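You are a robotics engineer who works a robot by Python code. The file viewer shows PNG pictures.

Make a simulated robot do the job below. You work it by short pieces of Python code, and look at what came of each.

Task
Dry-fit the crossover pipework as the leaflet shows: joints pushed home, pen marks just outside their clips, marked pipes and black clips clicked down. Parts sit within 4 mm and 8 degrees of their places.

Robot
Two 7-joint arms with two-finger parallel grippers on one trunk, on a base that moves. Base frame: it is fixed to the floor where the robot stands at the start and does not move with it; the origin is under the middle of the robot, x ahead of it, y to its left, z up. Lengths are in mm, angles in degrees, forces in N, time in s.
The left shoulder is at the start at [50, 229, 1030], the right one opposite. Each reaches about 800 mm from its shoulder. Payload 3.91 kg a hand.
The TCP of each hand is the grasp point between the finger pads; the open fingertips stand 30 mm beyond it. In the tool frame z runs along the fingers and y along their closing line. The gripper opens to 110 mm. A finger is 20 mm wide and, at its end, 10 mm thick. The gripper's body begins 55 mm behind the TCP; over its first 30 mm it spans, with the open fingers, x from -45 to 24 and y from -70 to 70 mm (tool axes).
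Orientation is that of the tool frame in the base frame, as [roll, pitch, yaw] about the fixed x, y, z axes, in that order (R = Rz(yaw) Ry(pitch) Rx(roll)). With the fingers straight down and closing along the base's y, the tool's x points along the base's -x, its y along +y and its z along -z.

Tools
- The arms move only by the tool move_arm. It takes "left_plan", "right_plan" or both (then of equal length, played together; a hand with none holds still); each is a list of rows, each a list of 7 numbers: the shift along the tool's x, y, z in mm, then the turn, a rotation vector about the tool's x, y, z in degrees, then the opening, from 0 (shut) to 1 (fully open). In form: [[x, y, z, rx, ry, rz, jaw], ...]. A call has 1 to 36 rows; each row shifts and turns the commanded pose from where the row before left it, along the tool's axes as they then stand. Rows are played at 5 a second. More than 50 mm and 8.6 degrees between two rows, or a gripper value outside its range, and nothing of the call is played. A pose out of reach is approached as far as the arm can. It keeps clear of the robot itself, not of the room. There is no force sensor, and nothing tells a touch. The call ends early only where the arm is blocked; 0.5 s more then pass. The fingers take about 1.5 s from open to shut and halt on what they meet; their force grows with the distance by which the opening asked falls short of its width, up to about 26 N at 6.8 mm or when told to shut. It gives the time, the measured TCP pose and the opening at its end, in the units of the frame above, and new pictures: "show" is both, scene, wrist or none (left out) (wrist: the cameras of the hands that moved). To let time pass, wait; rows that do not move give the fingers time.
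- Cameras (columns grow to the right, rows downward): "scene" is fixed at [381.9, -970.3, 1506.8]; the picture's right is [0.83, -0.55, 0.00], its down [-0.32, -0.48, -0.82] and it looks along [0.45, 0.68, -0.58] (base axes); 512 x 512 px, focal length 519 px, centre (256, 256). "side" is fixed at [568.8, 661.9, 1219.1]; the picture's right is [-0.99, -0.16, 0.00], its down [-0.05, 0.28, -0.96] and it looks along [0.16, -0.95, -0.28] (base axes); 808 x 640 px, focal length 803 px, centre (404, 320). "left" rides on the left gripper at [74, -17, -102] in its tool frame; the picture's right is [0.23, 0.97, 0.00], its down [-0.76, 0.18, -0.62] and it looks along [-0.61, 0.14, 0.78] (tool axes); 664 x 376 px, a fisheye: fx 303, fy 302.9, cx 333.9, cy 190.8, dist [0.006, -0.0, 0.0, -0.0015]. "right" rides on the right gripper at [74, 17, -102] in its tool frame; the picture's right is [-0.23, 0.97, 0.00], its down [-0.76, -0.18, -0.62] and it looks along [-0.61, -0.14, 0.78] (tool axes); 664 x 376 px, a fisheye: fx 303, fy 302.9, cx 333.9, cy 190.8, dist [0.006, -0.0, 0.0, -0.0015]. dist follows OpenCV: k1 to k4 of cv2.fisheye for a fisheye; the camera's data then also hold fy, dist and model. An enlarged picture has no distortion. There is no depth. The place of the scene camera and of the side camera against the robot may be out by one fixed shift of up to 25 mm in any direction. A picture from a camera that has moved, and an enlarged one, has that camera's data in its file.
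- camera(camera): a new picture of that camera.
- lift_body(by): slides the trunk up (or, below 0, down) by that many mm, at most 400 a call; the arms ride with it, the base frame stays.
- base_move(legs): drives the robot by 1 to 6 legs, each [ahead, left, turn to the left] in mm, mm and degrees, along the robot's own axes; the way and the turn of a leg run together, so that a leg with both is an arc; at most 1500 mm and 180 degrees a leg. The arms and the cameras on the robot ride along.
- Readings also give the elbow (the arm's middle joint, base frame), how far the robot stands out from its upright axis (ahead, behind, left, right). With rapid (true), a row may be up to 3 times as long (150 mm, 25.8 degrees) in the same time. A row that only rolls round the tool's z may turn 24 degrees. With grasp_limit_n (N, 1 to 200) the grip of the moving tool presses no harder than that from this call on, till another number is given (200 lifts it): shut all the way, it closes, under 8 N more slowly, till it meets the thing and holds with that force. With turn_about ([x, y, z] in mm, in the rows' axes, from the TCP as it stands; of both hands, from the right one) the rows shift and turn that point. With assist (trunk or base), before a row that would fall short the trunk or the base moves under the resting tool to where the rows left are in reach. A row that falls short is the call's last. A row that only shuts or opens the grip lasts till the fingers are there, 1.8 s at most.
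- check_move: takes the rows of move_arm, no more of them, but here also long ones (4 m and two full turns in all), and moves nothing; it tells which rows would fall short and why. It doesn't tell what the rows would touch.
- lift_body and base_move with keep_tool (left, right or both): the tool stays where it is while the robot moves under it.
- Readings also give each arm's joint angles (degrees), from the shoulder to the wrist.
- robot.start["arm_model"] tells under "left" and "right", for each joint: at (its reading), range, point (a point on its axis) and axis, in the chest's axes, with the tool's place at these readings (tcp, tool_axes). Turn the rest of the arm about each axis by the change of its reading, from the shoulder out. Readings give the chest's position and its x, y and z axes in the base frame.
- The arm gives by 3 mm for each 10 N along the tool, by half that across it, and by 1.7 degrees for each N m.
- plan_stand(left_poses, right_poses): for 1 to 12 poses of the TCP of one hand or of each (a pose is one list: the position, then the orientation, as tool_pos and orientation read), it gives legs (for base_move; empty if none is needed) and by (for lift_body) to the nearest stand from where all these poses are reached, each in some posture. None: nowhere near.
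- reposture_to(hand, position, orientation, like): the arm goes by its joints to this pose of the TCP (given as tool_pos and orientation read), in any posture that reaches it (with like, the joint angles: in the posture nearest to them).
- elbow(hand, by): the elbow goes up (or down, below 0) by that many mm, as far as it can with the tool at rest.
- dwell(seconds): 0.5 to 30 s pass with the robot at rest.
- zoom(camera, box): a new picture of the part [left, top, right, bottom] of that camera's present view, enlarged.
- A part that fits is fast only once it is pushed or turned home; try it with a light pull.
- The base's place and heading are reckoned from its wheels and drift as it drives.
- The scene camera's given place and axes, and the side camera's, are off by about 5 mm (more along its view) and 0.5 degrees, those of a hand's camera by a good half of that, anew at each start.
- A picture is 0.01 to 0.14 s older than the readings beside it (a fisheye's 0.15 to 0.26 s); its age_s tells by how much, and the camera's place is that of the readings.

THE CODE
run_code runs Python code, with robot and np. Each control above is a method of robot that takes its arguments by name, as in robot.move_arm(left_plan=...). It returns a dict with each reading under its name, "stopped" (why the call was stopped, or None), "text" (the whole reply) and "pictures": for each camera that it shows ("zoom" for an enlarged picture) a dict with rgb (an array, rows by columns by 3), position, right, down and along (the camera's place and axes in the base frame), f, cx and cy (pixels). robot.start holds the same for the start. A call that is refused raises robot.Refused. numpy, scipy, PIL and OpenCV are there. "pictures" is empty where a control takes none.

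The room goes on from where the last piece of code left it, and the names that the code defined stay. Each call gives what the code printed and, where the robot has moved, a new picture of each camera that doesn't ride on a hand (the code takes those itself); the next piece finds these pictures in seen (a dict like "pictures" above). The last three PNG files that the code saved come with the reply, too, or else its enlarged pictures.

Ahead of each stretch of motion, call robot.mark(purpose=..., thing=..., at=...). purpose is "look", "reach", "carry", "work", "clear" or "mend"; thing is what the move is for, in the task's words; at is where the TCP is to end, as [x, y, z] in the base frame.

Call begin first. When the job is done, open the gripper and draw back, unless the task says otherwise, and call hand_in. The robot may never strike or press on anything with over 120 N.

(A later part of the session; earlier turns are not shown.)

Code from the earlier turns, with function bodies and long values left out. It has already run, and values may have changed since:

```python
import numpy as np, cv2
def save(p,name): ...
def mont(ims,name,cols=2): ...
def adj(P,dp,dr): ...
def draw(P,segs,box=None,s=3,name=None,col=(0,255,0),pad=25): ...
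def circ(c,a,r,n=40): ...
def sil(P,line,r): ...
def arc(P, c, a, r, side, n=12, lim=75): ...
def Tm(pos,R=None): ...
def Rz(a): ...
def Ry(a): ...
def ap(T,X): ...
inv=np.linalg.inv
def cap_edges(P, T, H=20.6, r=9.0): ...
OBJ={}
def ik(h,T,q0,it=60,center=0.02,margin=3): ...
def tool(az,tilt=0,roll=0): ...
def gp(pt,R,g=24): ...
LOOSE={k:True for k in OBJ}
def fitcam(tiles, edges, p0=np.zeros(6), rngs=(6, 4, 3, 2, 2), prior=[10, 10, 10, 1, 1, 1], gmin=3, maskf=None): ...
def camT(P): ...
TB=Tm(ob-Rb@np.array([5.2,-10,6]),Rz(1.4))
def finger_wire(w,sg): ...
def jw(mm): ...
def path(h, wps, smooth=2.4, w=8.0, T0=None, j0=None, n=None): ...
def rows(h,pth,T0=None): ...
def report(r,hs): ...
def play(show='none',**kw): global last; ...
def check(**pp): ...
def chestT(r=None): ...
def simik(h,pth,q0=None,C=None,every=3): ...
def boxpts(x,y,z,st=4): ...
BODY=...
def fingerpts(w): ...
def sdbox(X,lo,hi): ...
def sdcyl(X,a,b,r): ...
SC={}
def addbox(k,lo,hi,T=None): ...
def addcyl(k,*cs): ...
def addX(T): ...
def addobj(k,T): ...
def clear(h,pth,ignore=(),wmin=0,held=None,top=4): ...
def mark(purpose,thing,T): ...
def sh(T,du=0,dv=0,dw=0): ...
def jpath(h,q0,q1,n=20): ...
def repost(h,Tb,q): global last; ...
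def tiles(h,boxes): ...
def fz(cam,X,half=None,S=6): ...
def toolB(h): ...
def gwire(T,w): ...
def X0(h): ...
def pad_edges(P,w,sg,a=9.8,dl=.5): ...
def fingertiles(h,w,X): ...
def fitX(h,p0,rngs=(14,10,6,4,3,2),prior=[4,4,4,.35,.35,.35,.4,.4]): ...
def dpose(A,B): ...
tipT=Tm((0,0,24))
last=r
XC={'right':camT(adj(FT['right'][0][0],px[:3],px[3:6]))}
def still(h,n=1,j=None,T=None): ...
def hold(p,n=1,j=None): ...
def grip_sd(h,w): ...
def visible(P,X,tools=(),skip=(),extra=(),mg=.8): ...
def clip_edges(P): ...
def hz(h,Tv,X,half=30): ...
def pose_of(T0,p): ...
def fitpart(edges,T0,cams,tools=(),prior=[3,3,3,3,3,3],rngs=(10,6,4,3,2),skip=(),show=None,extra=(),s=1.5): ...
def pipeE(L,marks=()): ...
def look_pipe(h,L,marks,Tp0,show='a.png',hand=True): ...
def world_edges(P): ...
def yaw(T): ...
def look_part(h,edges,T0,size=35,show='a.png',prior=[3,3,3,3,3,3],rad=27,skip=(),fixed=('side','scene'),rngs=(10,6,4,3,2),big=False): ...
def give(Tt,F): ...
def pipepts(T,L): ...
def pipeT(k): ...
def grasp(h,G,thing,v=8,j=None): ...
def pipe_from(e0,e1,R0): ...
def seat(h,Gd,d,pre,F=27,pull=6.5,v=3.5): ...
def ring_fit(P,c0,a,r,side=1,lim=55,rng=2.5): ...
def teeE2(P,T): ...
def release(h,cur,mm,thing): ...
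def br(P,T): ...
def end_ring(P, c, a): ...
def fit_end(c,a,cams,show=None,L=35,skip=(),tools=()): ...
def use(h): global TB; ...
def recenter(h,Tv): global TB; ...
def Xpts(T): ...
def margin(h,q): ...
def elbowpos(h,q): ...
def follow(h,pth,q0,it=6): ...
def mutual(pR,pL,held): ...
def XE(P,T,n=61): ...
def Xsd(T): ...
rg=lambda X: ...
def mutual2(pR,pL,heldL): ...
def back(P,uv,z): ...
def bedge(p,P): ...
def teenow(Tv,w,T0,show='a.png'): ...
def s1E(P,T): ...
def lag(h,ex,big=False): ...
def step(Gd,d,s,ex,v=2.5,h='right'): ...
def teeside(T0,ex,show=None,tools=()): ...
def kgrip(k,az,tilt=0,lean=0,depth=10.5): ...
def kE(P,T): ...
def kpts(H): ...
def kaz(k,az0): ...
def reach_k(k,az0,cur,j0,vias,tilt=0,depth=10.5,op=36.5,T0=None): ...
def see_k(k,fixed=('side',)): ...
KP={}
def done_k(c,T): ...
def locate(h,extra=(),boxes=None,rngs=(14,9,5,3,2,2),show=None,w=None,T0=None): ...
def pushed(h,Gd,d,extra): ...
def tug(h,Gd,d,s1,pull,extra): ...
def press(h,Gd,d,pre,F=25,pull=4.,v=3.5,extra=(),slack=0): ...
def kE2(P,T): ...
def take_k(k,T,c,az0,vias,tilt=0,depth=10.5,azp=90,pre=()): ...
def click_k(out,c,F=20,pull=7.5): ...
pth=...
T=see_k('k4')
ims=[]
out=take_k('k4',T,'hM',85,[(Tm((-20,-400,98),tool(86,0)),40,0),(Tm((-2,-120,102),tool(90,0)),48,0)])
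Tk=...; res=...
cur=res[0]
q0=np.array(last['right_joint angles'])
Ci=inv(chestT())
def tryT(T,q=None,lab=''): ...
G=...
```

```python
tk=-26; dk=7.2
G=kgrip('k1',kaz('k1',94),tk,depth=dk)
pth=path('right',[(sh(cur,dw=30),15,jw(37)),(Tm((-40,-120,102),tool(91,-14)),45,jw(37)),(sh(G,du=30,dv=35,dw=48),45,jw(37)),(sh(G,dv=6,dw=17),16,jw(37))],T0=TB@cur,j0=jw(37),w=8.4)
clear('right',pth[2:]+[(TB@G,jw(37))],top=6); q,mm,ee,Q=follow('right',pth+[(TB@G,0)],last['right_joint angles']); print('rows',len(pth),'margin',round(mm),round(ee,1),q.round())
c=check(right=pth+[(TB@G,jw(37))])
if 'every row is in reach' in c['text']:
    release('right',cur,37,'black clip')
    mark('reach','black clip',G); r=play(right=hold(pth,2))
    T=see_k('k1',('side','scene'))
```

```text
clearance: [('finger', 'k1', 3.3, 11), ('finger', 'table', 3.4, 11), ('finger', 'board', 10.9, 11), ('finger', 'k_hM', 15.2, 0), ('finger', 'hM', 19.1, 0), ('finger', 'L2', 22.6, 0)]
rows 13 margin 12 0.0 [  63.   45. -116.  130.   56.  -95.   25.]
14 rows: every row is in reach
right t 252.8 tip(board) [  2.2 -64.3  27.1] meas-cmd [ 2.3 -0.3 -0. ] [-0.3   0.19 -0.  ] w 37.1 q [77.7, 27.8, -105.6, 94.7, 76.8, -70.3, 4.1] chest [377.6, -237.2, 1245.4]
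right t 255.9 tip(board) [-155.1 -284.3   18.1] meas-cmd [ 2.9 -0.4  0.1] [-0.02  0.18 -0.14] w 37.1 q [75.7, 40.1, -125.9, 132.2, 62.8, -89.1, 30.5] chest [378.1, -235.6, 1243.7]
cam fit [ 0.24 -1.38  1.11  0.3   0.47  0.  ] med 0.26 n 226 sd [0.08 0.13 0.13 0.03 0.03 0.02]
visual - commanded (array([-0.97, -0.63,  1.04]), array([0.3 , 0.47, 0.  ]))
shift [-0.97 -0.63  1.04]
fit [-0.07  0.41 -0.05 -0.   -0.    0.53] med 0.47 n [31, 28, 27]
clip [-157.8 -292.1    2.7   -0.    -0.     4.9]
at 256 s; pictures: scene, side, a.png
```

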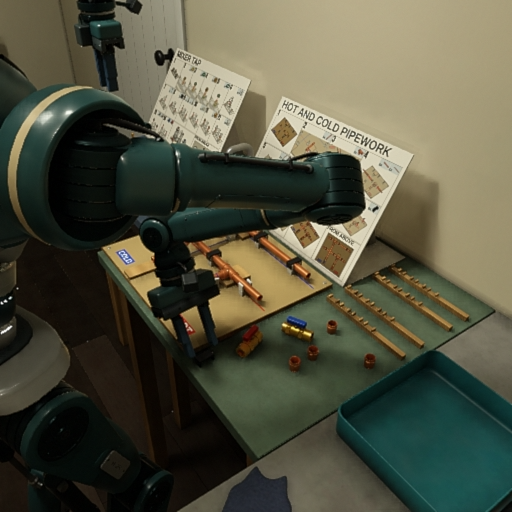

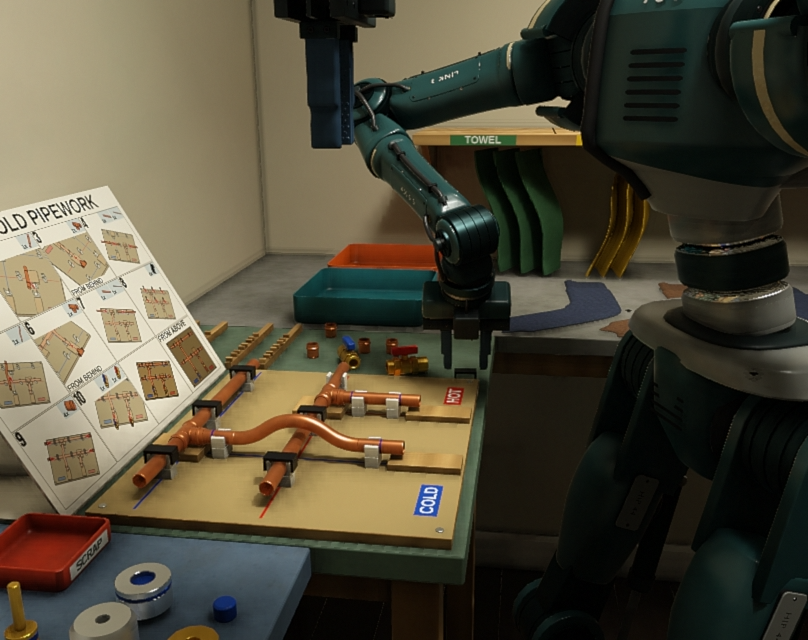

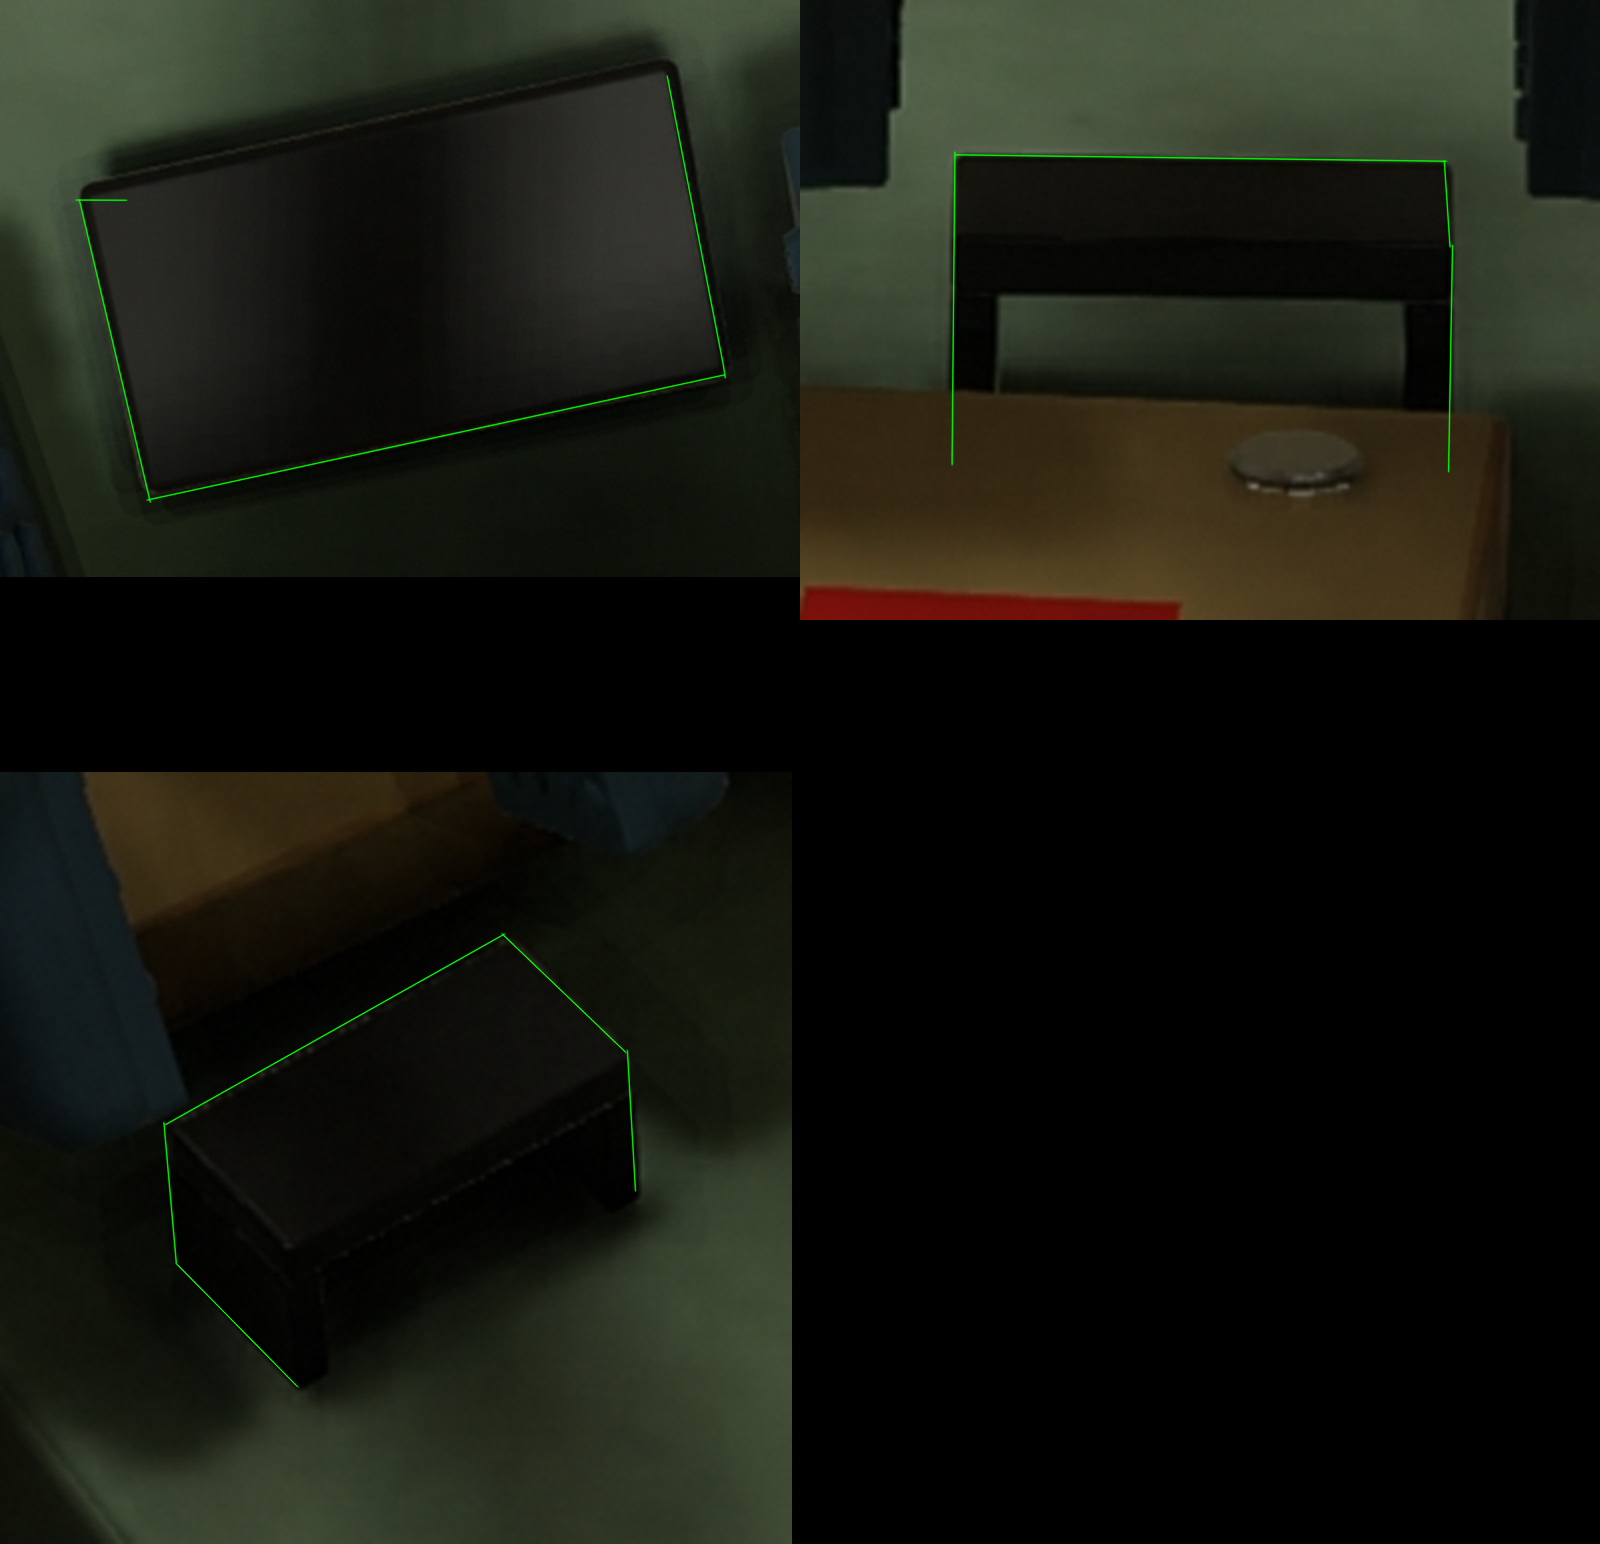

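```python
out=take_k('k1',T,'hR',94,[(Tm((-115,-245,82),tool(93,tk)),35,0)],tilt=tk,depth=dk)
if out and np.abs(dpose(out[1],sh(out[0],dw=16))[0]).max()<3.5: res,Tk=click_k(out,'hR',F=26,pull=5.3)
```

```text
right t 257.5 tip(board) [-155.9 -290.6    0.5] meas-cmd [ 2.3 -1.1 -0.4] [ 0.07  0.28 -0.22] w 30.1 q [73.6, 40.1, -127.4, 129.8, 59.8, -87.4, 29.4] chest [378.1, -235.6, 1243.7]
clearance: [('held', 'hR', 5.1, 9), ('held', 'S2', 5.7, 9), ('finger', 'hR', 9.1, 9), ('finger', 'S2', 14.7, 9), ('held', 'board', 17.9, 0)]
rows 12 margin 11 0.0
right t 260.4 tip(board) [   3.1 -183.6   44.5] meas-cmd [ 3.   0.5 -1.2] [-0.    0.09  0.16] w 29.9 q [82.5, 30.9, -113.2, 98.2, 80.9, -90.4, 4.0] chest [378.2, -238.0, 1244.8]
cam fit [ 2.44 -0.28 -1.7   0.05  0.32  0.14] med 0.23 n 176 sd [0.14 0.15 0.05 0.03 0.03 0.02]
visual - commanded (array([ 1.62, -0.1 , -1.78]), array([0.05, 0.32, 0.14]))
fit [ 0.42  0.47  0.87 -2.48 -0.02 -0.06] med 0.21 n [9, 7]
shift [ 1.62 -0.1  -1.78]
clip vs hover (array([ 2.06,  0.37, -0.92]), array([-2.43,  0.3 ,  0.07]))
right t 262.7 tip(board) [   1.8 -185.2   27.3] meas-cmd [2.1 0.8 5.5] [-0.2  -0.09  0.14] w 29.9 q [80.5, 30.1, -113.7, 96.8, 79.3, -89.3, 4.2] chest [377.7, -237.4, 1244.7]
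cam fit [ 0.4   0.48 -0.15 -0.14  0.07  0.22] med 0.21 n 147 sd [0.13 0.17 0.04 0.04 0.03 0.03]
visual - commanded (array([0.2 , 1.55, 6.95]), array([-0.14,  0.07,  0.22]))
pushed: hand is 0.19 past the expected home, aim 7.14
right t 264.0 tip(board) [   1.7 -185.3   27.4] meas-cmd [ 2.1 -0.9 -2.8] [-0.1   0.09  0.16] w 29.9 q [80.6, 30.3, -113.6, 97.2, 79.3, -89.2, 4.3] chest [378.3, -236.5, 1244.0]
cam fit [ 0.88 -0.12  0.08  0.09  0.25  0.24] med 0.23 n 147 sd [0.13 0.18 0.04 0.04 0.03 0.03]
visual - commanded (array([ 0.21, -0.11, -1.43]), array([0.09, 0.25, 0.24]))
pulled: hand came back 0.03 of 1.45 asked
fit [-0.03  0.05  0.08  0.14 -0.05 -0.02] med 0.05 n [7, 7]
clip vs place (array([ 0.19,  0.21, -0.09]), array([-2.26,  0.18,  0.14]))
at 264 s; pictures: scene, side, a.png
```

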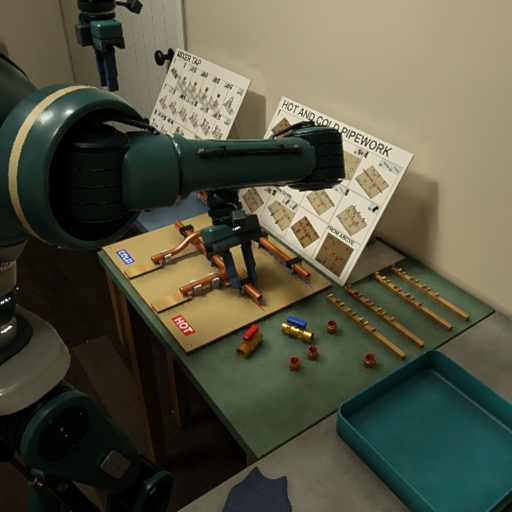

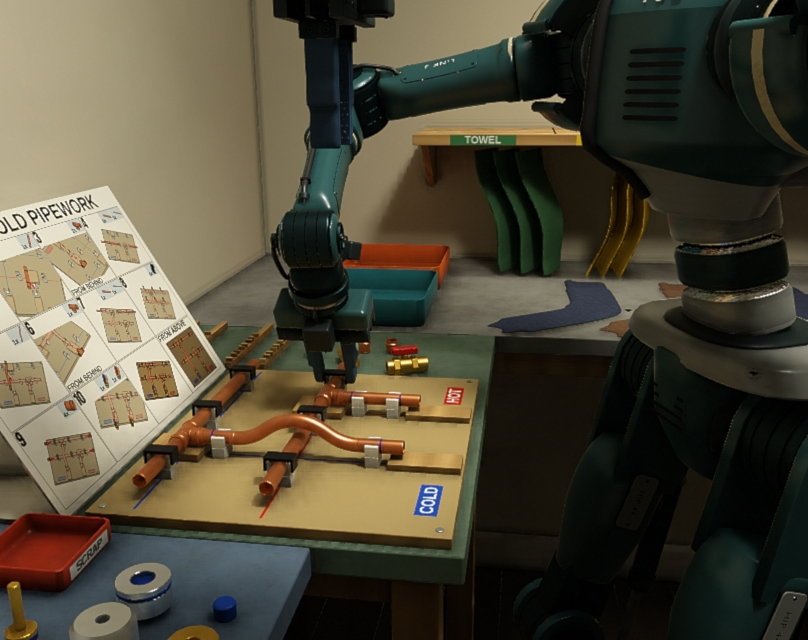

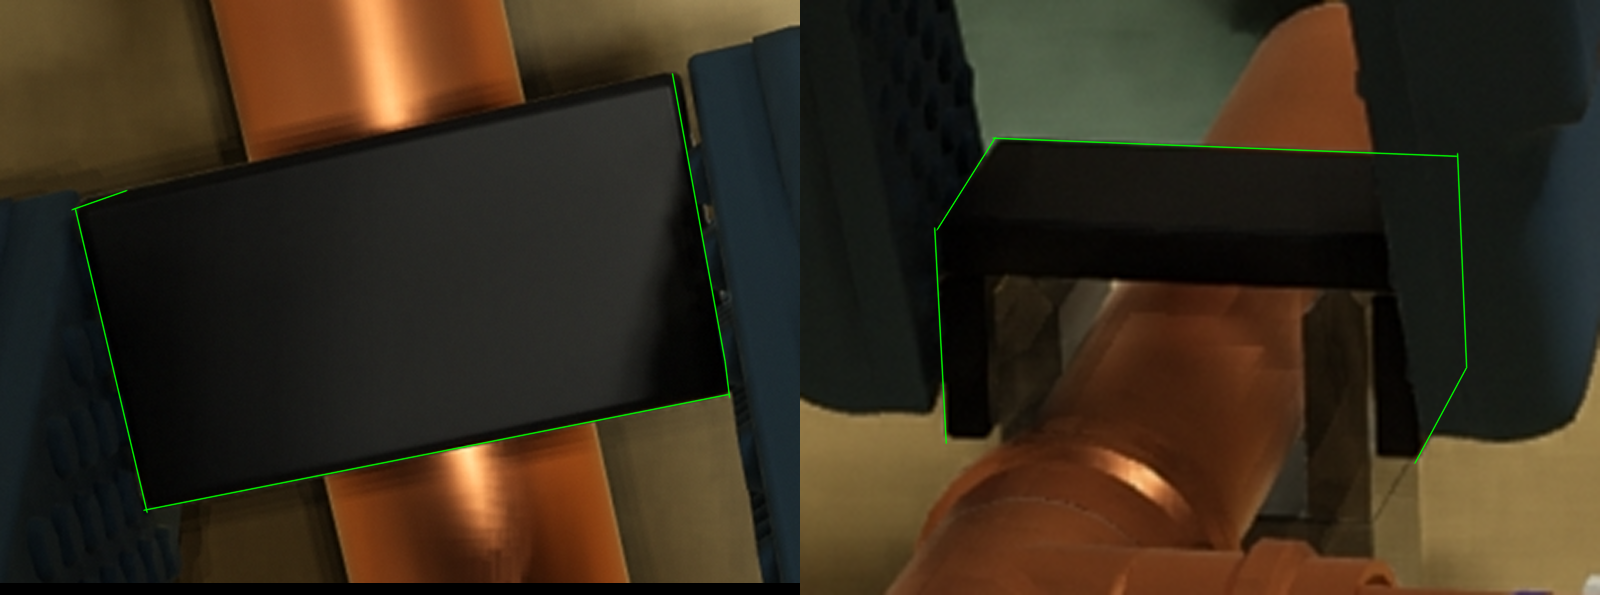

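```python
done_k('hR',Tm(Tk[:3,3],Rz(yaw(Tk)))); cur=res[0]
q0=np.array(last['right_joint angles']); Ci=inv(chestT())
ENDS={'hL':((0.1,104.1,19.7),1),'cL':((125.4,106.3,19.7),1),'hR':((0.6,-235.7,19.6),-1),'cR':((125.3,-234.2,19.7),-1)}
def clr(G,op,skip=(),n=3):
    X=np.concatenate([ap(G,fingerpts(op)),ap(G,BODY['right'])]); return sorted((round(float(f(X).min()),1),n_) for n_,f in SC.items() if n_ not in skip)[:n]
print('PLACE')
for e,(p,s) in ENDS.items():
    for az,t in(((90,38),(90,42)) if s>0 else ((90,-42),(90,-38),(-90,38))):
        for lean in(0,-20,20):
            G=gp(np.array(p)+[0,-s*7.8,0],Ry(lean)@tool(az,t),25)
            q,er=ik('right',Ci@TB@G,q0,it=80,center=.01); print(e,az,t,lean,q.round(),round(er,1),round(margin('right',q)),clr(G,26,('S1','S2','L1','L2')))
print('PICK camera down')
for k in('cap1','cap2','cap3','cap4'):
    c=OBJ[k][:3,3]
    for az in(90,60,30,0,-30,-60):
        G=gp((c[0],c[1],2.6),tool(az,48),25)
        q,e=ik('right',Ci@TB@G,q0,it=80,center=.01); print(k,az,q.round(),round(e,1),round(margin('right',q)),clr(G,28,(k,)))
```

```text
PLACE
hL 90 38 0 [ 52.  21. -77.  84.  60. -46.  -8.] 0.0 44 [(5.9, 'k_hL'), (8.8, 'hL'), (9.6, 'board')]
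hL 90 38 -20 [ 50.  21. -83.  93.  28. -48.   8.] 0.0 44 [(2.3, 'board'), (4.1, 'k_hL'), (8.2, 'hL')]
hL 90 38 20 [ 49.  17. -67.  70.  85. -56. -25.] 0.0 40 [(2.3, 'board'), (4.0, 'k_hL'), (8.1, 'hL')]
hL 90 42 0 [ 50.  23. -77.  85.  61. -42. -10.] 0.0 46 [(4.1, 'k_hL'), (7.0, 'hL'), (7.8, 'k_hM')]
hL 90 42 -20 [ 49.  23. -82.  93.  26. -42.   8.] 0.0 46 [(2.1, 'board'), (2.9, 'k_hL'), (4.8, 'k_hM')]
hL 90 42 20 [ 47.  18. -66.  72.  85. -52. -27.] 0.0 41 [(2.1, 'board'), (2.7, 'k_hL'), (5.2, 'k_hM')]
cL 90 38 0 [ 56.  12. -65.  51.  79. -50. -42.] 0.0 35 [(7.7, 'k_cL'), (9.6, 'board'), (10.6, 'cL')]
cL 90 38 -20 [ 55.  18. -76.  67.  52. -38. -22.] 0.0 41 [(2.3, 'board'), (5.9, 'k_cL'), (9.7, 'cL')]
cL 90 38 20 [ 63.  -4. -50.  13.  89. -68. -62.] 7.1 11 [(2.3, 'board'), (5.8, 'k_cL'), (6.1, 'leaflet')]
cL 90 42 0 [ 54.  13. -63.  52.  81. -48. -46.] 0.0 36 [(5.4, 'k_cL'), (8.9, 'cL'), (9.2, 'k_cM')]
cL 90 42 -20 [ 54.  19. -76.  67.  56. -33. -26.] 0.0 42 [(2.1, 'board'), (4.5, 'k_cL'), (7.1, 'k_cM')]
cL 90 42 20 [ 63.  -3. -46.  12.  90. -67. -66.] 0.0 10 [(2.1, 'board'), (4.3, 'k_cL'), (5.2, 'leaflet')]
hR 90 -42 0 [  74.   28. -112.   91.   76. -104.    3.] 0.0 11 [(5.9, 'k_hR'), (9.2, 'board'), (9.3, 'hR')]
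hR 90 -42 -20 [  75.   25. -117.   99.   65. -106.   24.] 0.0 9 [(2.0, 'board'), (4.3, 'k_hR'), (7.6, 'hR')]
hR 90 -42 20 [  71.   26. -108.   78.   86. -107.  -18.] 0.0 8 [(2.0, 'board'), (4.8, 'k_hR'), (8.3, 'hR')]
hR 90 -38 0 [  74.   31. -110.   94.   74. -102.    3.] 0.0 13 [(8.1, 'k_hR'), (9.5, 'board'), (11.0, 'hR')]
hR 90 -38 -20 [  74.   28. -116.  102.   62. -104.   24.] 0.0 11 [(2.2, 'board'), (6.1, 'k_hR'), (9.5, 'hR')]
hR 90 -38 20 [  71.   29. -106.   81.   86. -105.  -17.] 0.0 10 [(2.2, 'board'), (6.5, 'k_hR'), (10.2, 'hR')]
hR -90 38 0 [ 101.    8. -141.   94.  102.  -74. -169.] 98.9 3 [(8.1, 'k_hR'), (9.5, 'board'), (11.0, 'hR')]
hR -90 38 -20 [  81.   25. -125.  102.   68.  -97. -153.] 0.0 18 [(2.2, 'board'), (6.1, 'k_hR'), (9.5, 'hR')]
hR -90 38 20 [  69.   30. -101.   81.   83. -107.  162.] 0.0 8 [(2.2, 'board'), (6.5, 'k_hR'), (10.2, 'hR')]
cR 90 -42 0 [  70.   22. -101.   61.   66. -104.  -23.] 0.0 11 [(4.6, 'k_cR'), (8.0, 'cR'), (9.3, 'board')]
cR 90 -42 -20 [  70.   26. -105.   74.   54. -102.   -1.] 0.0 13 [(2.1, 'board'), (3.6, 'k_cR'), (7.2, 'cR')]
cR 90 -42 20 [  67.   13.  -94.   35.   68. -109.  -50.] 0.0 6 [(2.1, 'board'), (3.6, 'k_cR'), (5.3, 'leaflet')]
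cR 90 -38 0 [  71.   25. -100.   64.   67. -101.  -22.] 0.0 14 [(6.9, 'k_cR'), (9.6, 'board'), (9.8, 'cR')]
cR 90 -38 -20 [  71.   29. -104.   79.   53. -100.   -1.] 0.0 15 [(2.3, 'board'), (5.0, 'k_cR'), (9.1, 'cR')]
cR 90 -38 20 [  68.   16.  -94.   39.   71. -108.  -48.] 0.0 7 [(2.3, 'board'), (4.9, 'k_cR'), (6.1, 'leaflet')]
cR -90 38 0 [ 100.    1. -138.   68.  103.  -75. -169.] 246.3 3 [(6.9, 'k_cR'), (9.6, 'board'), (9.8, 'cR')]
cR -90 38 -20 [  93.   15. -144.   81.   83.  -76. -169.] 9.9 3 [(2.3, 'board'), (5.0, 'k_cR'), (9.1, 'cR')]
cR -90 38 20 [  66.   16.  -89.   39.   67. -109.  131.] 0.0 6 [(2.3, 'board'), (4.9, 'k_cR'), (6.1, 'leaflet')]
PICK camera down
cap1 90 [  11.   75.  -45.   78.  141.  -52. -106.] 0.0 23 [(-15.4, 'tray'), (4.0, 'table'), (13.3, 'vblue')]
cap1 60 [ 44.  86. -96.  98.  13.  15.  49.] 0.0 46 [(4.0, 'table'), (4.9, 'tray'), (9.2, 'vblue')]
cap1 30 [ 20.  86. -75. 112. -33. -25. 114.] 0.0 32 [(2.2, 'vblue'), (4.0, 'table'), (14.6, 'cap3')]
cap1 0 [ 22.  76. -74. 119. -11. -59. 111.] 0.0 25 [(-2.2, 'vred'), (3.9, 'vblue'), (4.0, 'table')]
cap1 -30 [ 26.  62. -70. 115.   2. -89. 118.] 0.0 26 [(-5.1, 'vred'), (4.0, 'table'), (5.2, 'vblue')]
cap1 -60 [  38.   51.  -73.  102.   20. -108.  136.] 0.0 7 [(-4.3, 'S2'), (1.2, 'vblue'), (2.0, 'k_hR')]
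cap2 90 [  92.   91. -144.   94.  161.  -41. -124.] 14.8 3 [(-32.8, 'tray'), (4.0, 'table'), (9.0, 'cap3')]
cap2 60 [ 13.  94. -78. 106.  46.  21.  13.] 0.0 38 [(-20.0, 'tray'), (-0.3, 'cap3'), (4.0, 'table')]
cap2 30 [ 28.  92. -97. 120. -54. -34. 132.] 0.0 24 [(3.6, 'cap3'), (4.0, 'table'), (13.8, 'vblue')]
cap2 0 [ 14.  83. -81. 127. -24. -64. 123.] 0.0 17 [(3.3, 'vblue'), (4.0, 'table'), (9.6, 'cap3')]
cap2 -30 [ 14.  68. -71. 126.  -5. -93. 127.] 0.0 18 [(3.1, 'cap3'), (4.0, 'table'), (4.5, 'vred')]
cap2 -60 [  26.   57.  -70.  116.   15. -112.  142.] 0.0 3 [(-2.3, 'vblue'), (0.2, 'cap3'), (4.0, 'table')]
cap3 90 [  89.   96. -144.   98.  161.  -39. -128.] 4.2 3 [(-32.8, 'tray'), (4.0, 'table'), (9.0, 'cap2')]
cap3 60 [ 25.  97. -96. 111.  57.  24.  -2.] 0.0 33 [(4.0, 'table'), (6.7, 'tray'), (7.8, 'cap2')]
cap3 30 [ 21.  93. -98. 124. -60. -41. 134.] 0.0 20 [(4.0, 'table'), (18.1, 'cap2'), (21.9, 'tray')]
cap3 0 [  9.  83. -83. 131. -31. -70. 127.] 0.0 13 [(4.0, 'table'), (24.6, 'cap2'), (29.2, 'vred')]
cap3 -30 [  7.  68. -70. 130. -11. -97. 130.] 0.0 14 [(4.0, 'table'), (11.2, 'vred'), (15.7, 'cap2')]
cap3 -60 [  40.   59.  -94.  122.   23. -112.  158.] 0.0 3 [(4.0, 'table'), (5.4, 'board'), (7.0, 'cap2')]
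cap4 90 [  -3.   74.  -28.   63.  143.  -68. -117.] 0.0 21 [(-37.4, 'tray'), (4.0, 'table'), (27.6, 'rail135')]
cap4 60 [  8.  91. -66.  85.  17.  34.  45.] 0.0 56 [(-37.4, 'tray'), (4.0, 'table'), (30.0, 'rail135')]
cap4 30 [  96.  105. -144.  104.    2.    2.   66.] 36.8 3 [(-28.1, 'tray'), (4.0, 'table'), (34.9, 'rail135')]
cap4 0 [ 27.  90. -88. 114. -23. -45. 128.] 0.0 30 [(-3.1, 'tray'), (4.0, 'table'), (28.4, 'cap3')]
cap4 -30 [ 24.  79. -76. 116.   2. -73. 127.] 0.0 28 [(3.8, 'cap3'), (4.0, 'table'), (24.5, 'vblue')]
cap4 -60 [ 32.  67. -73. 107.  21. -95. 136.] 0.0 20 [(-5.3, 'vblue'), (4.0, 'table'), (29.1, 'vred')]
at 264 s; pictures: none, as the robot has not moved
```

```python
def capE(P,T):
    E=cap_edges(P,T,21,9.02); a=T[:3,2]; c=T[:3,3]
    E+=sil(P,[c-a*s for s in(5.8,6.2,6.6)],9.85)
    if (P['position']-c)@a>0: E.append(arc(P,c,a,9.0,1,n=12,lim=70))
    return E
def cappts(H): return ap(H,np.concatenate([circ((0,0,-s),(0,0,1),9.8,12) for s in(0,6,14,21)]))
def capG(k,az,t): c=OBJ[k][:3,3]; return gp((c[0],c[1],2.7),tool(az,t),25)
def hov(G,back=14,up=14): return sh(G@Tm((0,0,-back)),dw=up)
def see_cap(k,fixed=('side',)):
    Tv,tl=locate('right',show='b.png',rngs=(20,12,7,4,3,2)); recenter('right',Tv); T0=OBJ[k]
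    cams=[hz('right',Tv,T0[:3,3]-[0,0,8],28)]+[fz(c,T0[:3,3]) for c in fixed]
    T=fitpart(capE,T0,cams,[('right',Tv,last['right_grip_width'])],skip=(k,),prior=[2,2,.05,.01,.01,.01],rngs=(12,8,5,3,2),show='a.png'); print('cap',T[:3,3].round(2)); return T
G=capG('cap1',90,-52)
pth=path('right',[(sh(cur,dv=8,dw=30),15,jw(37)),(hov(G,45,42),42,jw(30)),(hov(G),16,jw(30))],T0=TB@cur,j0=jw(37),w=8.4)
clear('right',pth[2:]+[(TB@G,jw(30))],top=6); q,mm,ee,Q=follow('right',pth+[(TB@G,0)],last['right_joint angles']); print('rows',len(pth),'margin',round(mm),round(ee,1),q.round())
c=check(right=pth+[(TB@G,jw(30))])
if 'every row is in reach' in c['text']:
    release('right',cur,37,'black clip')
    mark('reach','cap',G); r=play(right=hold(pth,2))
    T=see_cap('cap1',('side','scene'))
```

```text
clearance: [('finger', 'table', 3.9, 10), ('finger', 'cap1', 5.2, 10), ('finger', 'k_hR', 10.6, 0), ('finger', 'vblue', 11.9, 10), ('finger', 'hR', 14.8, 0), ('body', 'board', 18.1, 10)]
rows 12 margin 7 0.0 [  71.   39. -114.   81.   64. -103.  -14.]
13 rows: every row is in reach
right t 264.7 tip(board) [   1.7 -184.    28.4] meas-cmd [ 2.1  0.7 -0.4] [-0.1   0.09  0.16] w 37.0 q [80.6, 30.3, -113.5, 97.3, 79.4, -89.3, 4.4] chest [377.8, -236.5, 1244.2]
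right t 267.6 tip(board) [  81.2 -352.3   24.9] meas-cmd [ 2.4 -1.4 -1.1] [-0.21  0.18  0.16] w 30.4 q [80.5, 35.7, -126.3, 82.7, 73.7, -98.6, -11.9] chest [377.9, -235.6, 1246.8]
cam fit [-0.07 -3.52  3.11  1.06  0.6   0.54] med 0.51 n 246 sd [0.3  0.22 0.28 0.08 0.09 0.03]
visual - commanded (array([-0.96, -0.87,  1.92]), array([1.06, 0.6 , 0.54]))
shift [-0.96 -0.87  1.92]
fit [-0.05  0.14  0.56 -0.    0.   -0.  ] med 0.31 n [42, 55, 58]
cap [  78.74 -362.45    8.87]
at 268 s; pictures: scene, side, b.png, a.png
```

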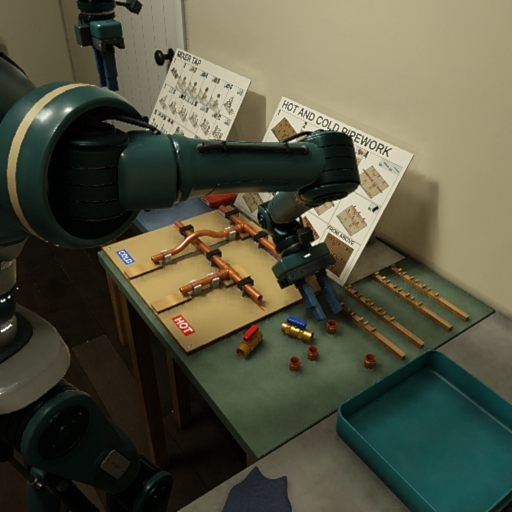

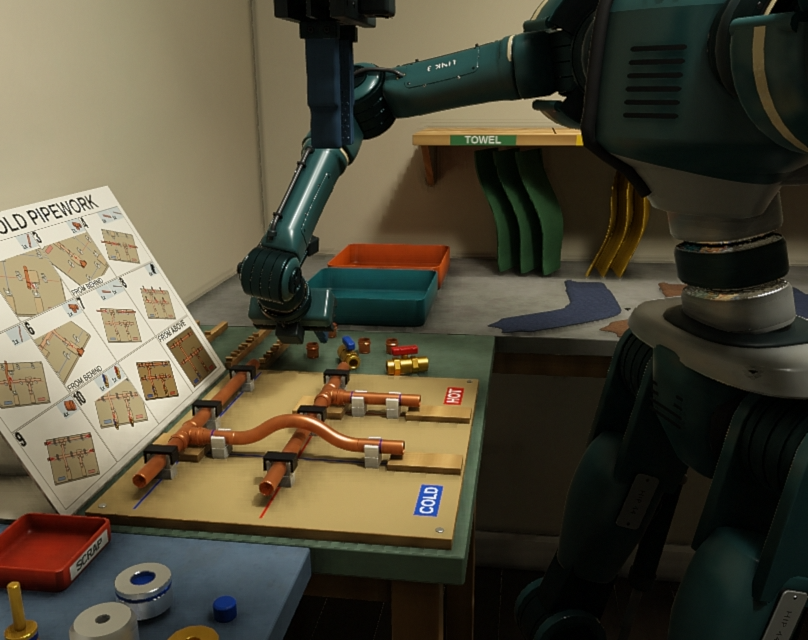

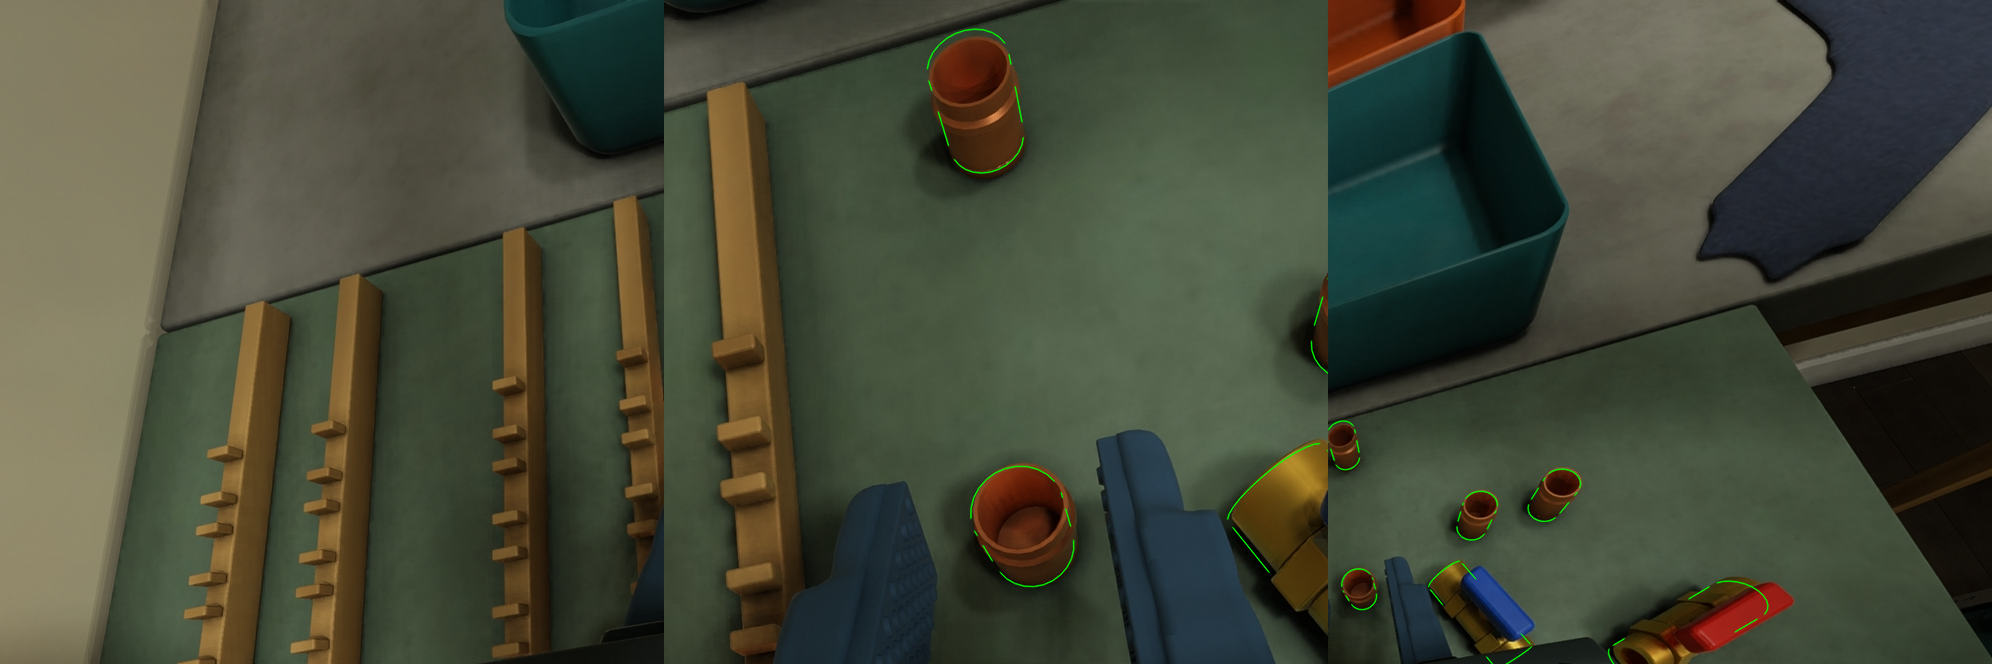

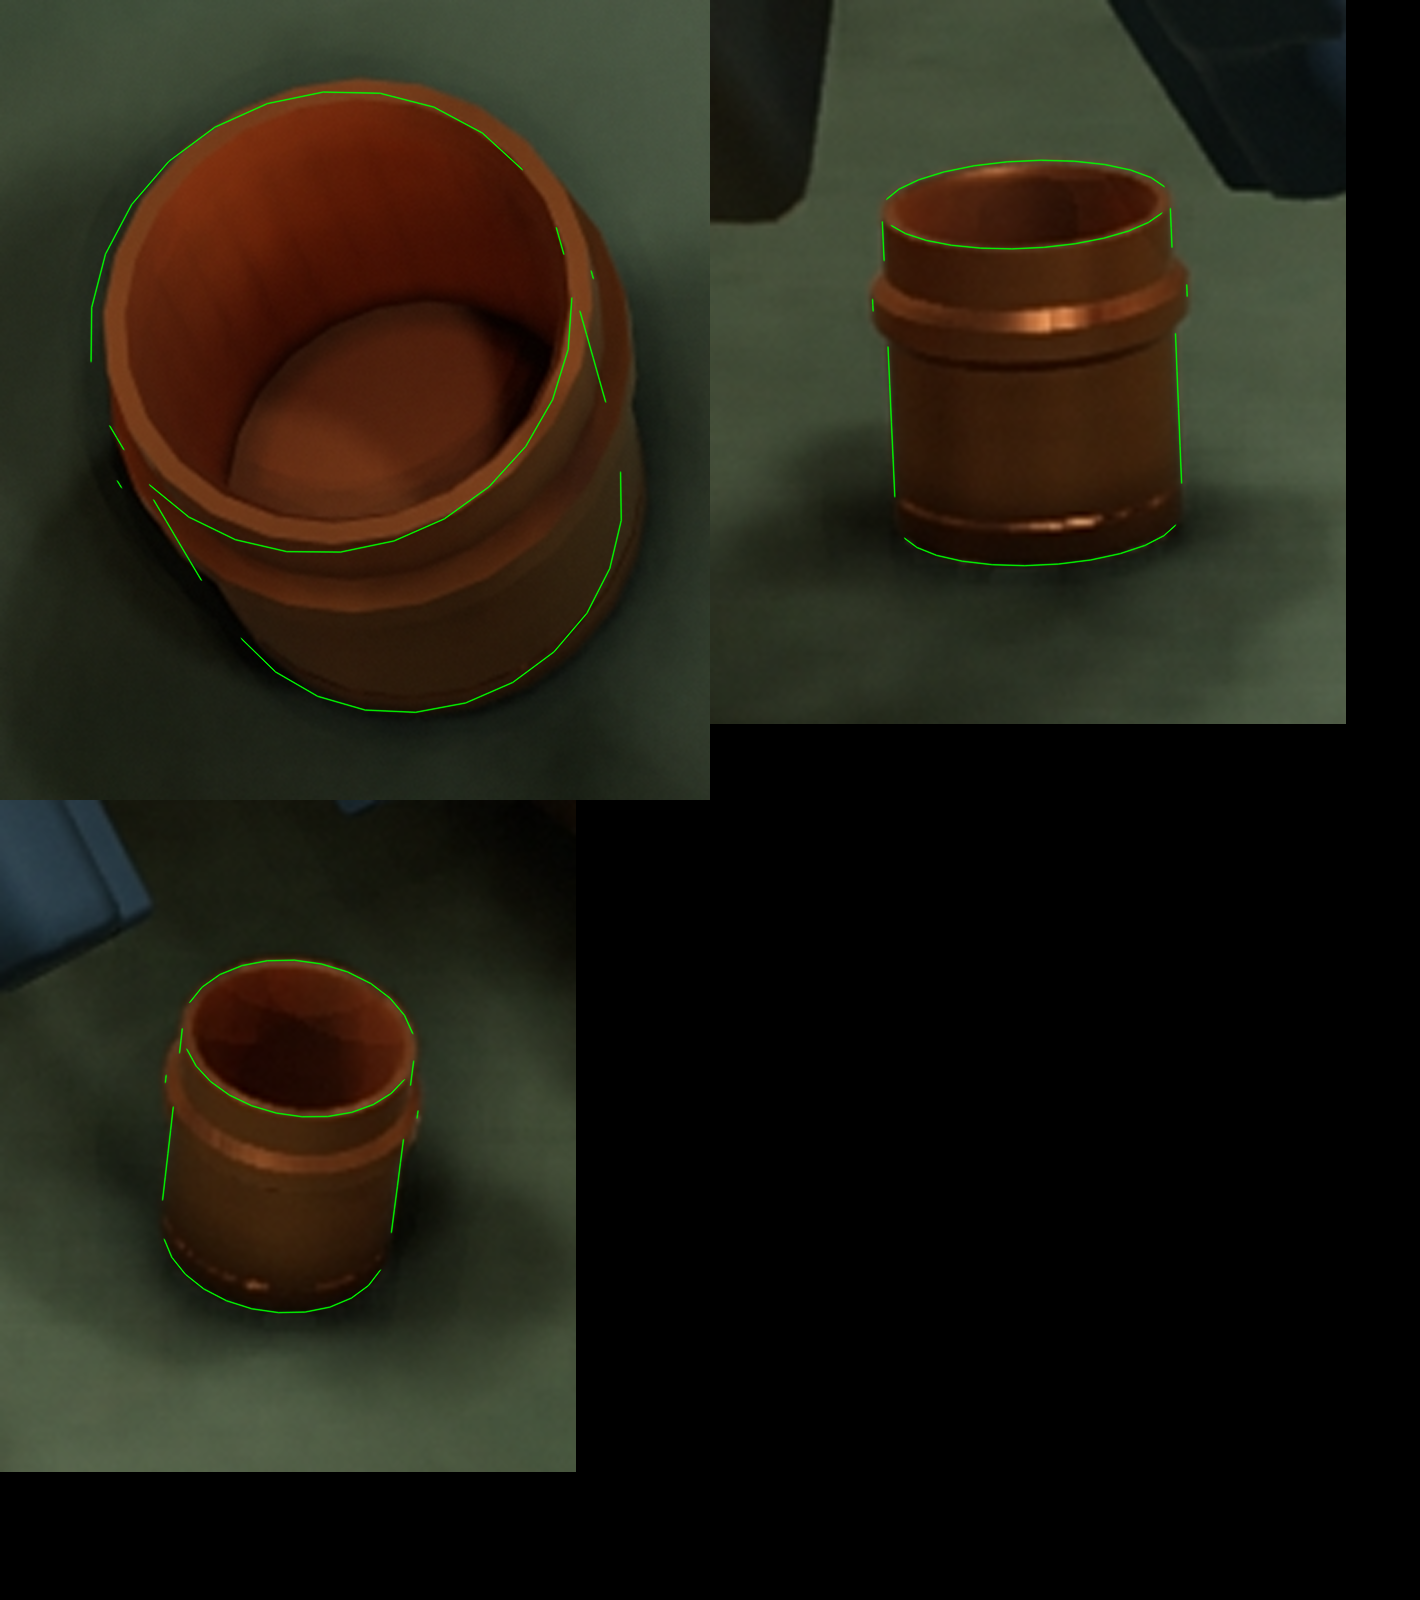

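```python
def locate_on(h,pts,edges,T0=None,half=24,rngs=(40,25,14,8,5,3,2),rp=.25,show='a.png',w=None,extra=(),skip=()):
    Tc=toolB(h); Ti=Tc if T0 is None else T0; w=last[h+'_grip_width'] if w is None else w
    tl=[hz(h,Ti,np.array(X,float),half) for X in pts]; cache={}
    def mk(P,X):
        key=(len(X),round(P['cx']))
        if key not in cache: cache[key]=visible(P,X,[(h,Ti,w)],extra=extra,skip=skip,mg=1.5)
        return cache[key]
    p=fitcam(tl,edges,rngs=rngs,maskf=mk,prior=[4,4,4,rp,rp,rp]); tl=[adj(Z,p[:3],p[3:]) for Z in tl]; Tv=camT(tl[0])@inv(XC[h])
    print('visual - commanded',dpose(Tv@tipT,Tc@tipT))
    if show: mont([cv2.resize(draw(Z,[e for e in edges(Z) if ((e-Z['position'])@Z['along']>20).all()],[0,0,664,664],1),(560,560)) for Z in tl],show,3 if len(tl)!=4 else 2)
    return Tv,tl
def loosecaps(P): return [e for k in OBJ if k.startswith('cap') and LOOSE[k] for e in capE(P,OBJ[k])]
pts=[OBJ[k][:3,3]-[0,0,8] for k in('cap1','cap2','cap3','cap4')]
Tv,tl=locate_on('right',pts,loosecaps,T0=sh(toolB('right'),du=.5,dv=.3,dw=-1.2),skip=('cap1','cap2','cap3','cap4'))
Z=tl[0]; c=OBJ['cap1'][:3,3]
save({'rgb':draw(Z,[circ(c-[0,0,d],(0,0,1),8.0) for d in(0,14,19)],[0,0,664,664],1.3)},'b.png')
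```

```text
cam fit [ 1.39  0.83 -0.22 -0.33  0.52  0.11] med 0.75 n 226 sd [0.1  0.06 0.09 0.03 0.03 0.01]
visual - commanded (array([ 0.78,  0.38, -1.23]), array([-0.33,  0.52,  0.11]))
at 268 s; pictures: a.png, b.png
```

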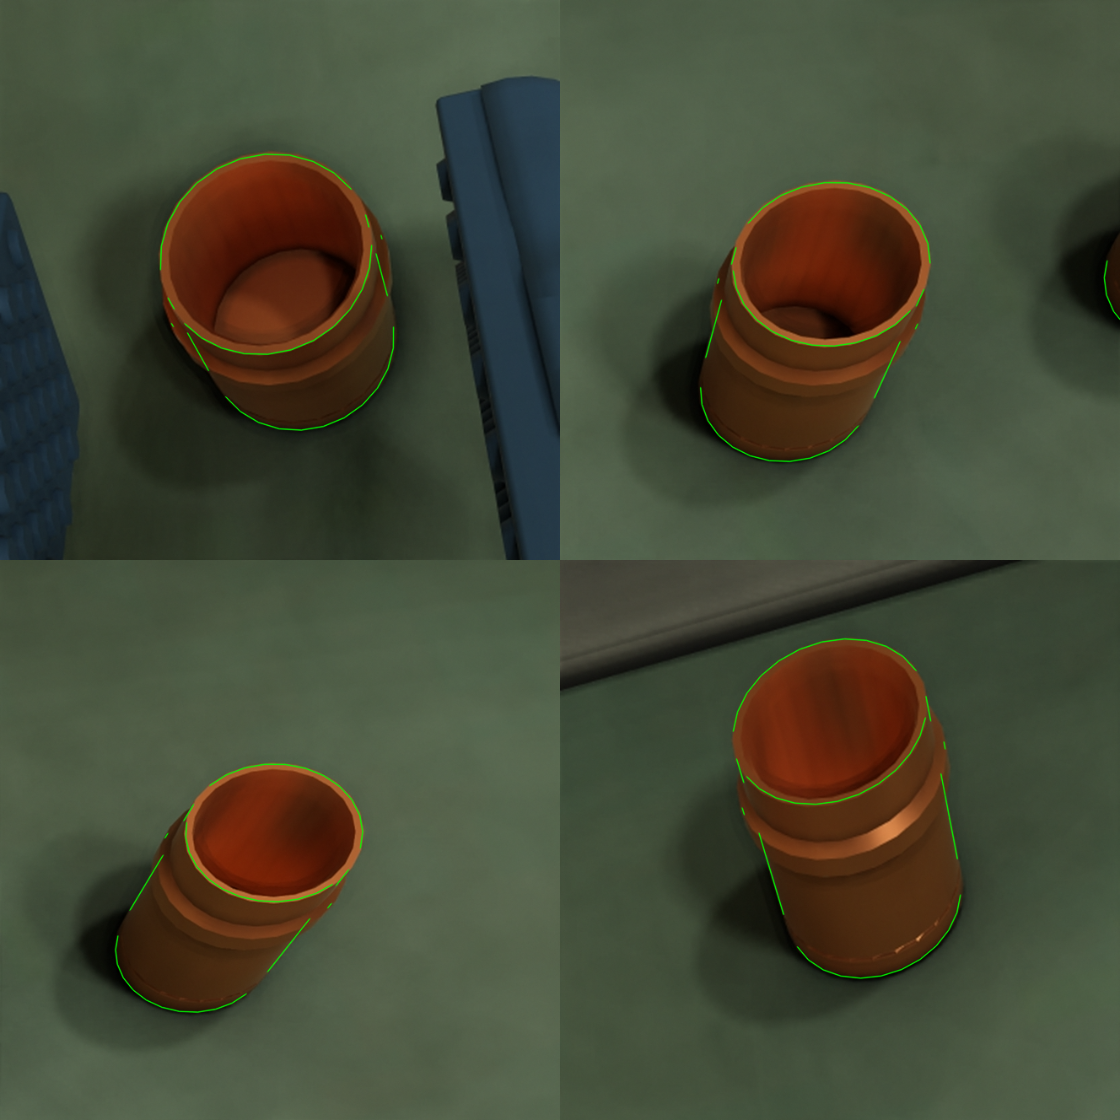

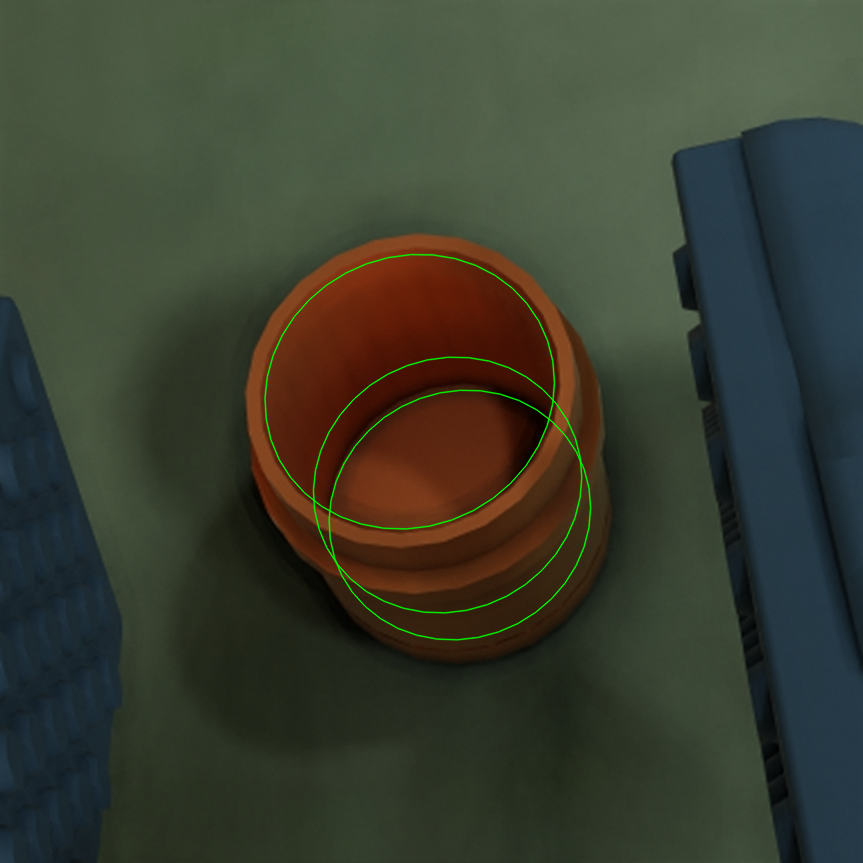

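```python
recenter('right',Tv)
def ends_now(which):
    for e in which:
        p,s=ENDS[e]; pipe={'hL':'L2','hR':'S2','cL':'S1','cR':'L1'}[e]
        cams=[fz('side',np.array(p)-[0,s*10,0]),fz('scene',np.array(p)-[0,s*10,0])]
        x=fit_end(p,(0,s,0),cams,L=28,skip=(pipe,),show='e_%s.png'%e); print(e,x.round(2))
def capG(k,az,t): c=OBJ[k][:3,3]; return gp((c[0],c[1],1.4),tool(az,t),26.5)
def capplace(e,G,Tcap,Rt,depth=18.8):
    p,s=ENDS[e]; H=inv(G)@Tcap; m=np.array(p)-[0,s*depth,0]
    Gp=Tm(m-Rt@H[:3,3],Rt); return Gp,H
G=capG('cap1',90,-54); Gp,H=capplace('cL',G,OBJ['cap1'],tool(90,36)); print((Gp@H)[:3,2])
pthB=path('right',[(sh(G,dv=8,dw=26),14,0),(Tm((88,-290,105),tool(90,-35)),42,0),(Tm((118,60,115),tool(90,30)),48,0),(sh(Gp,dv=30,dw=32),35,0),(sh(Gp,dv=24.5,dw=3),12,0)],T0=TB@G,j0=0,w=8.4)
clear('right',pthB[1:]+[(TB@sh(Gp,dv=24),0)],held=cappts(H),wmin=19.5,top=6,ignore=('cap1',)); clear('right',[(TB@Gp,jw(19)),(TB@Gp,jw(27)),(TB@G,jw(30))],top=6)
q,mm,ee,Q=follow('right',pthB+[(TB@Gp,0)],last['right_joint angles']); print('rows',len(pthB),'margin',round(mm),round(ee,1),q.round())
ends_now(['hL','cL'])
```

```text
shift [ 0.78  0.38 -1.23]
[-0. -1.  0.]
clearance: [('finger', 'S1', 2.3, 18), ('held', 'S1', 6.4, 18), ('held', 'scrap', 7.5, 18), ('held', 'board', 9.9, 18), ('held', 'table', 10.6, 0), ('finger', 'board', 11.0, 18)]
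clearance: [('finger', 'S1', 1.9, 0), ('finger', 'table', 3.5, 2), ('finger', 'cap1', 5.2, 2), ('finger', 'k_cL', 5.3, 0), ('finger', 'cL', 8.3, 0), ('finger', 'board', 11.0, 0)]
rows 19 margin 12 0.0 [ 56.  12. -66.  51.  78. -52. -41.]
fit [-0.4   0.79  0.01  0.    0.    0.  ] med 0.21 n [44, 32]
hL [ -0.3  104.89  19.71]
fit [0.22 0.35 0.06 0.   0.   0.  ] med 0.25 n [44, 33]
cL [125.62 106.65  19.76]
at 268 s; pictures: e_hL.png, e_cL.png
```

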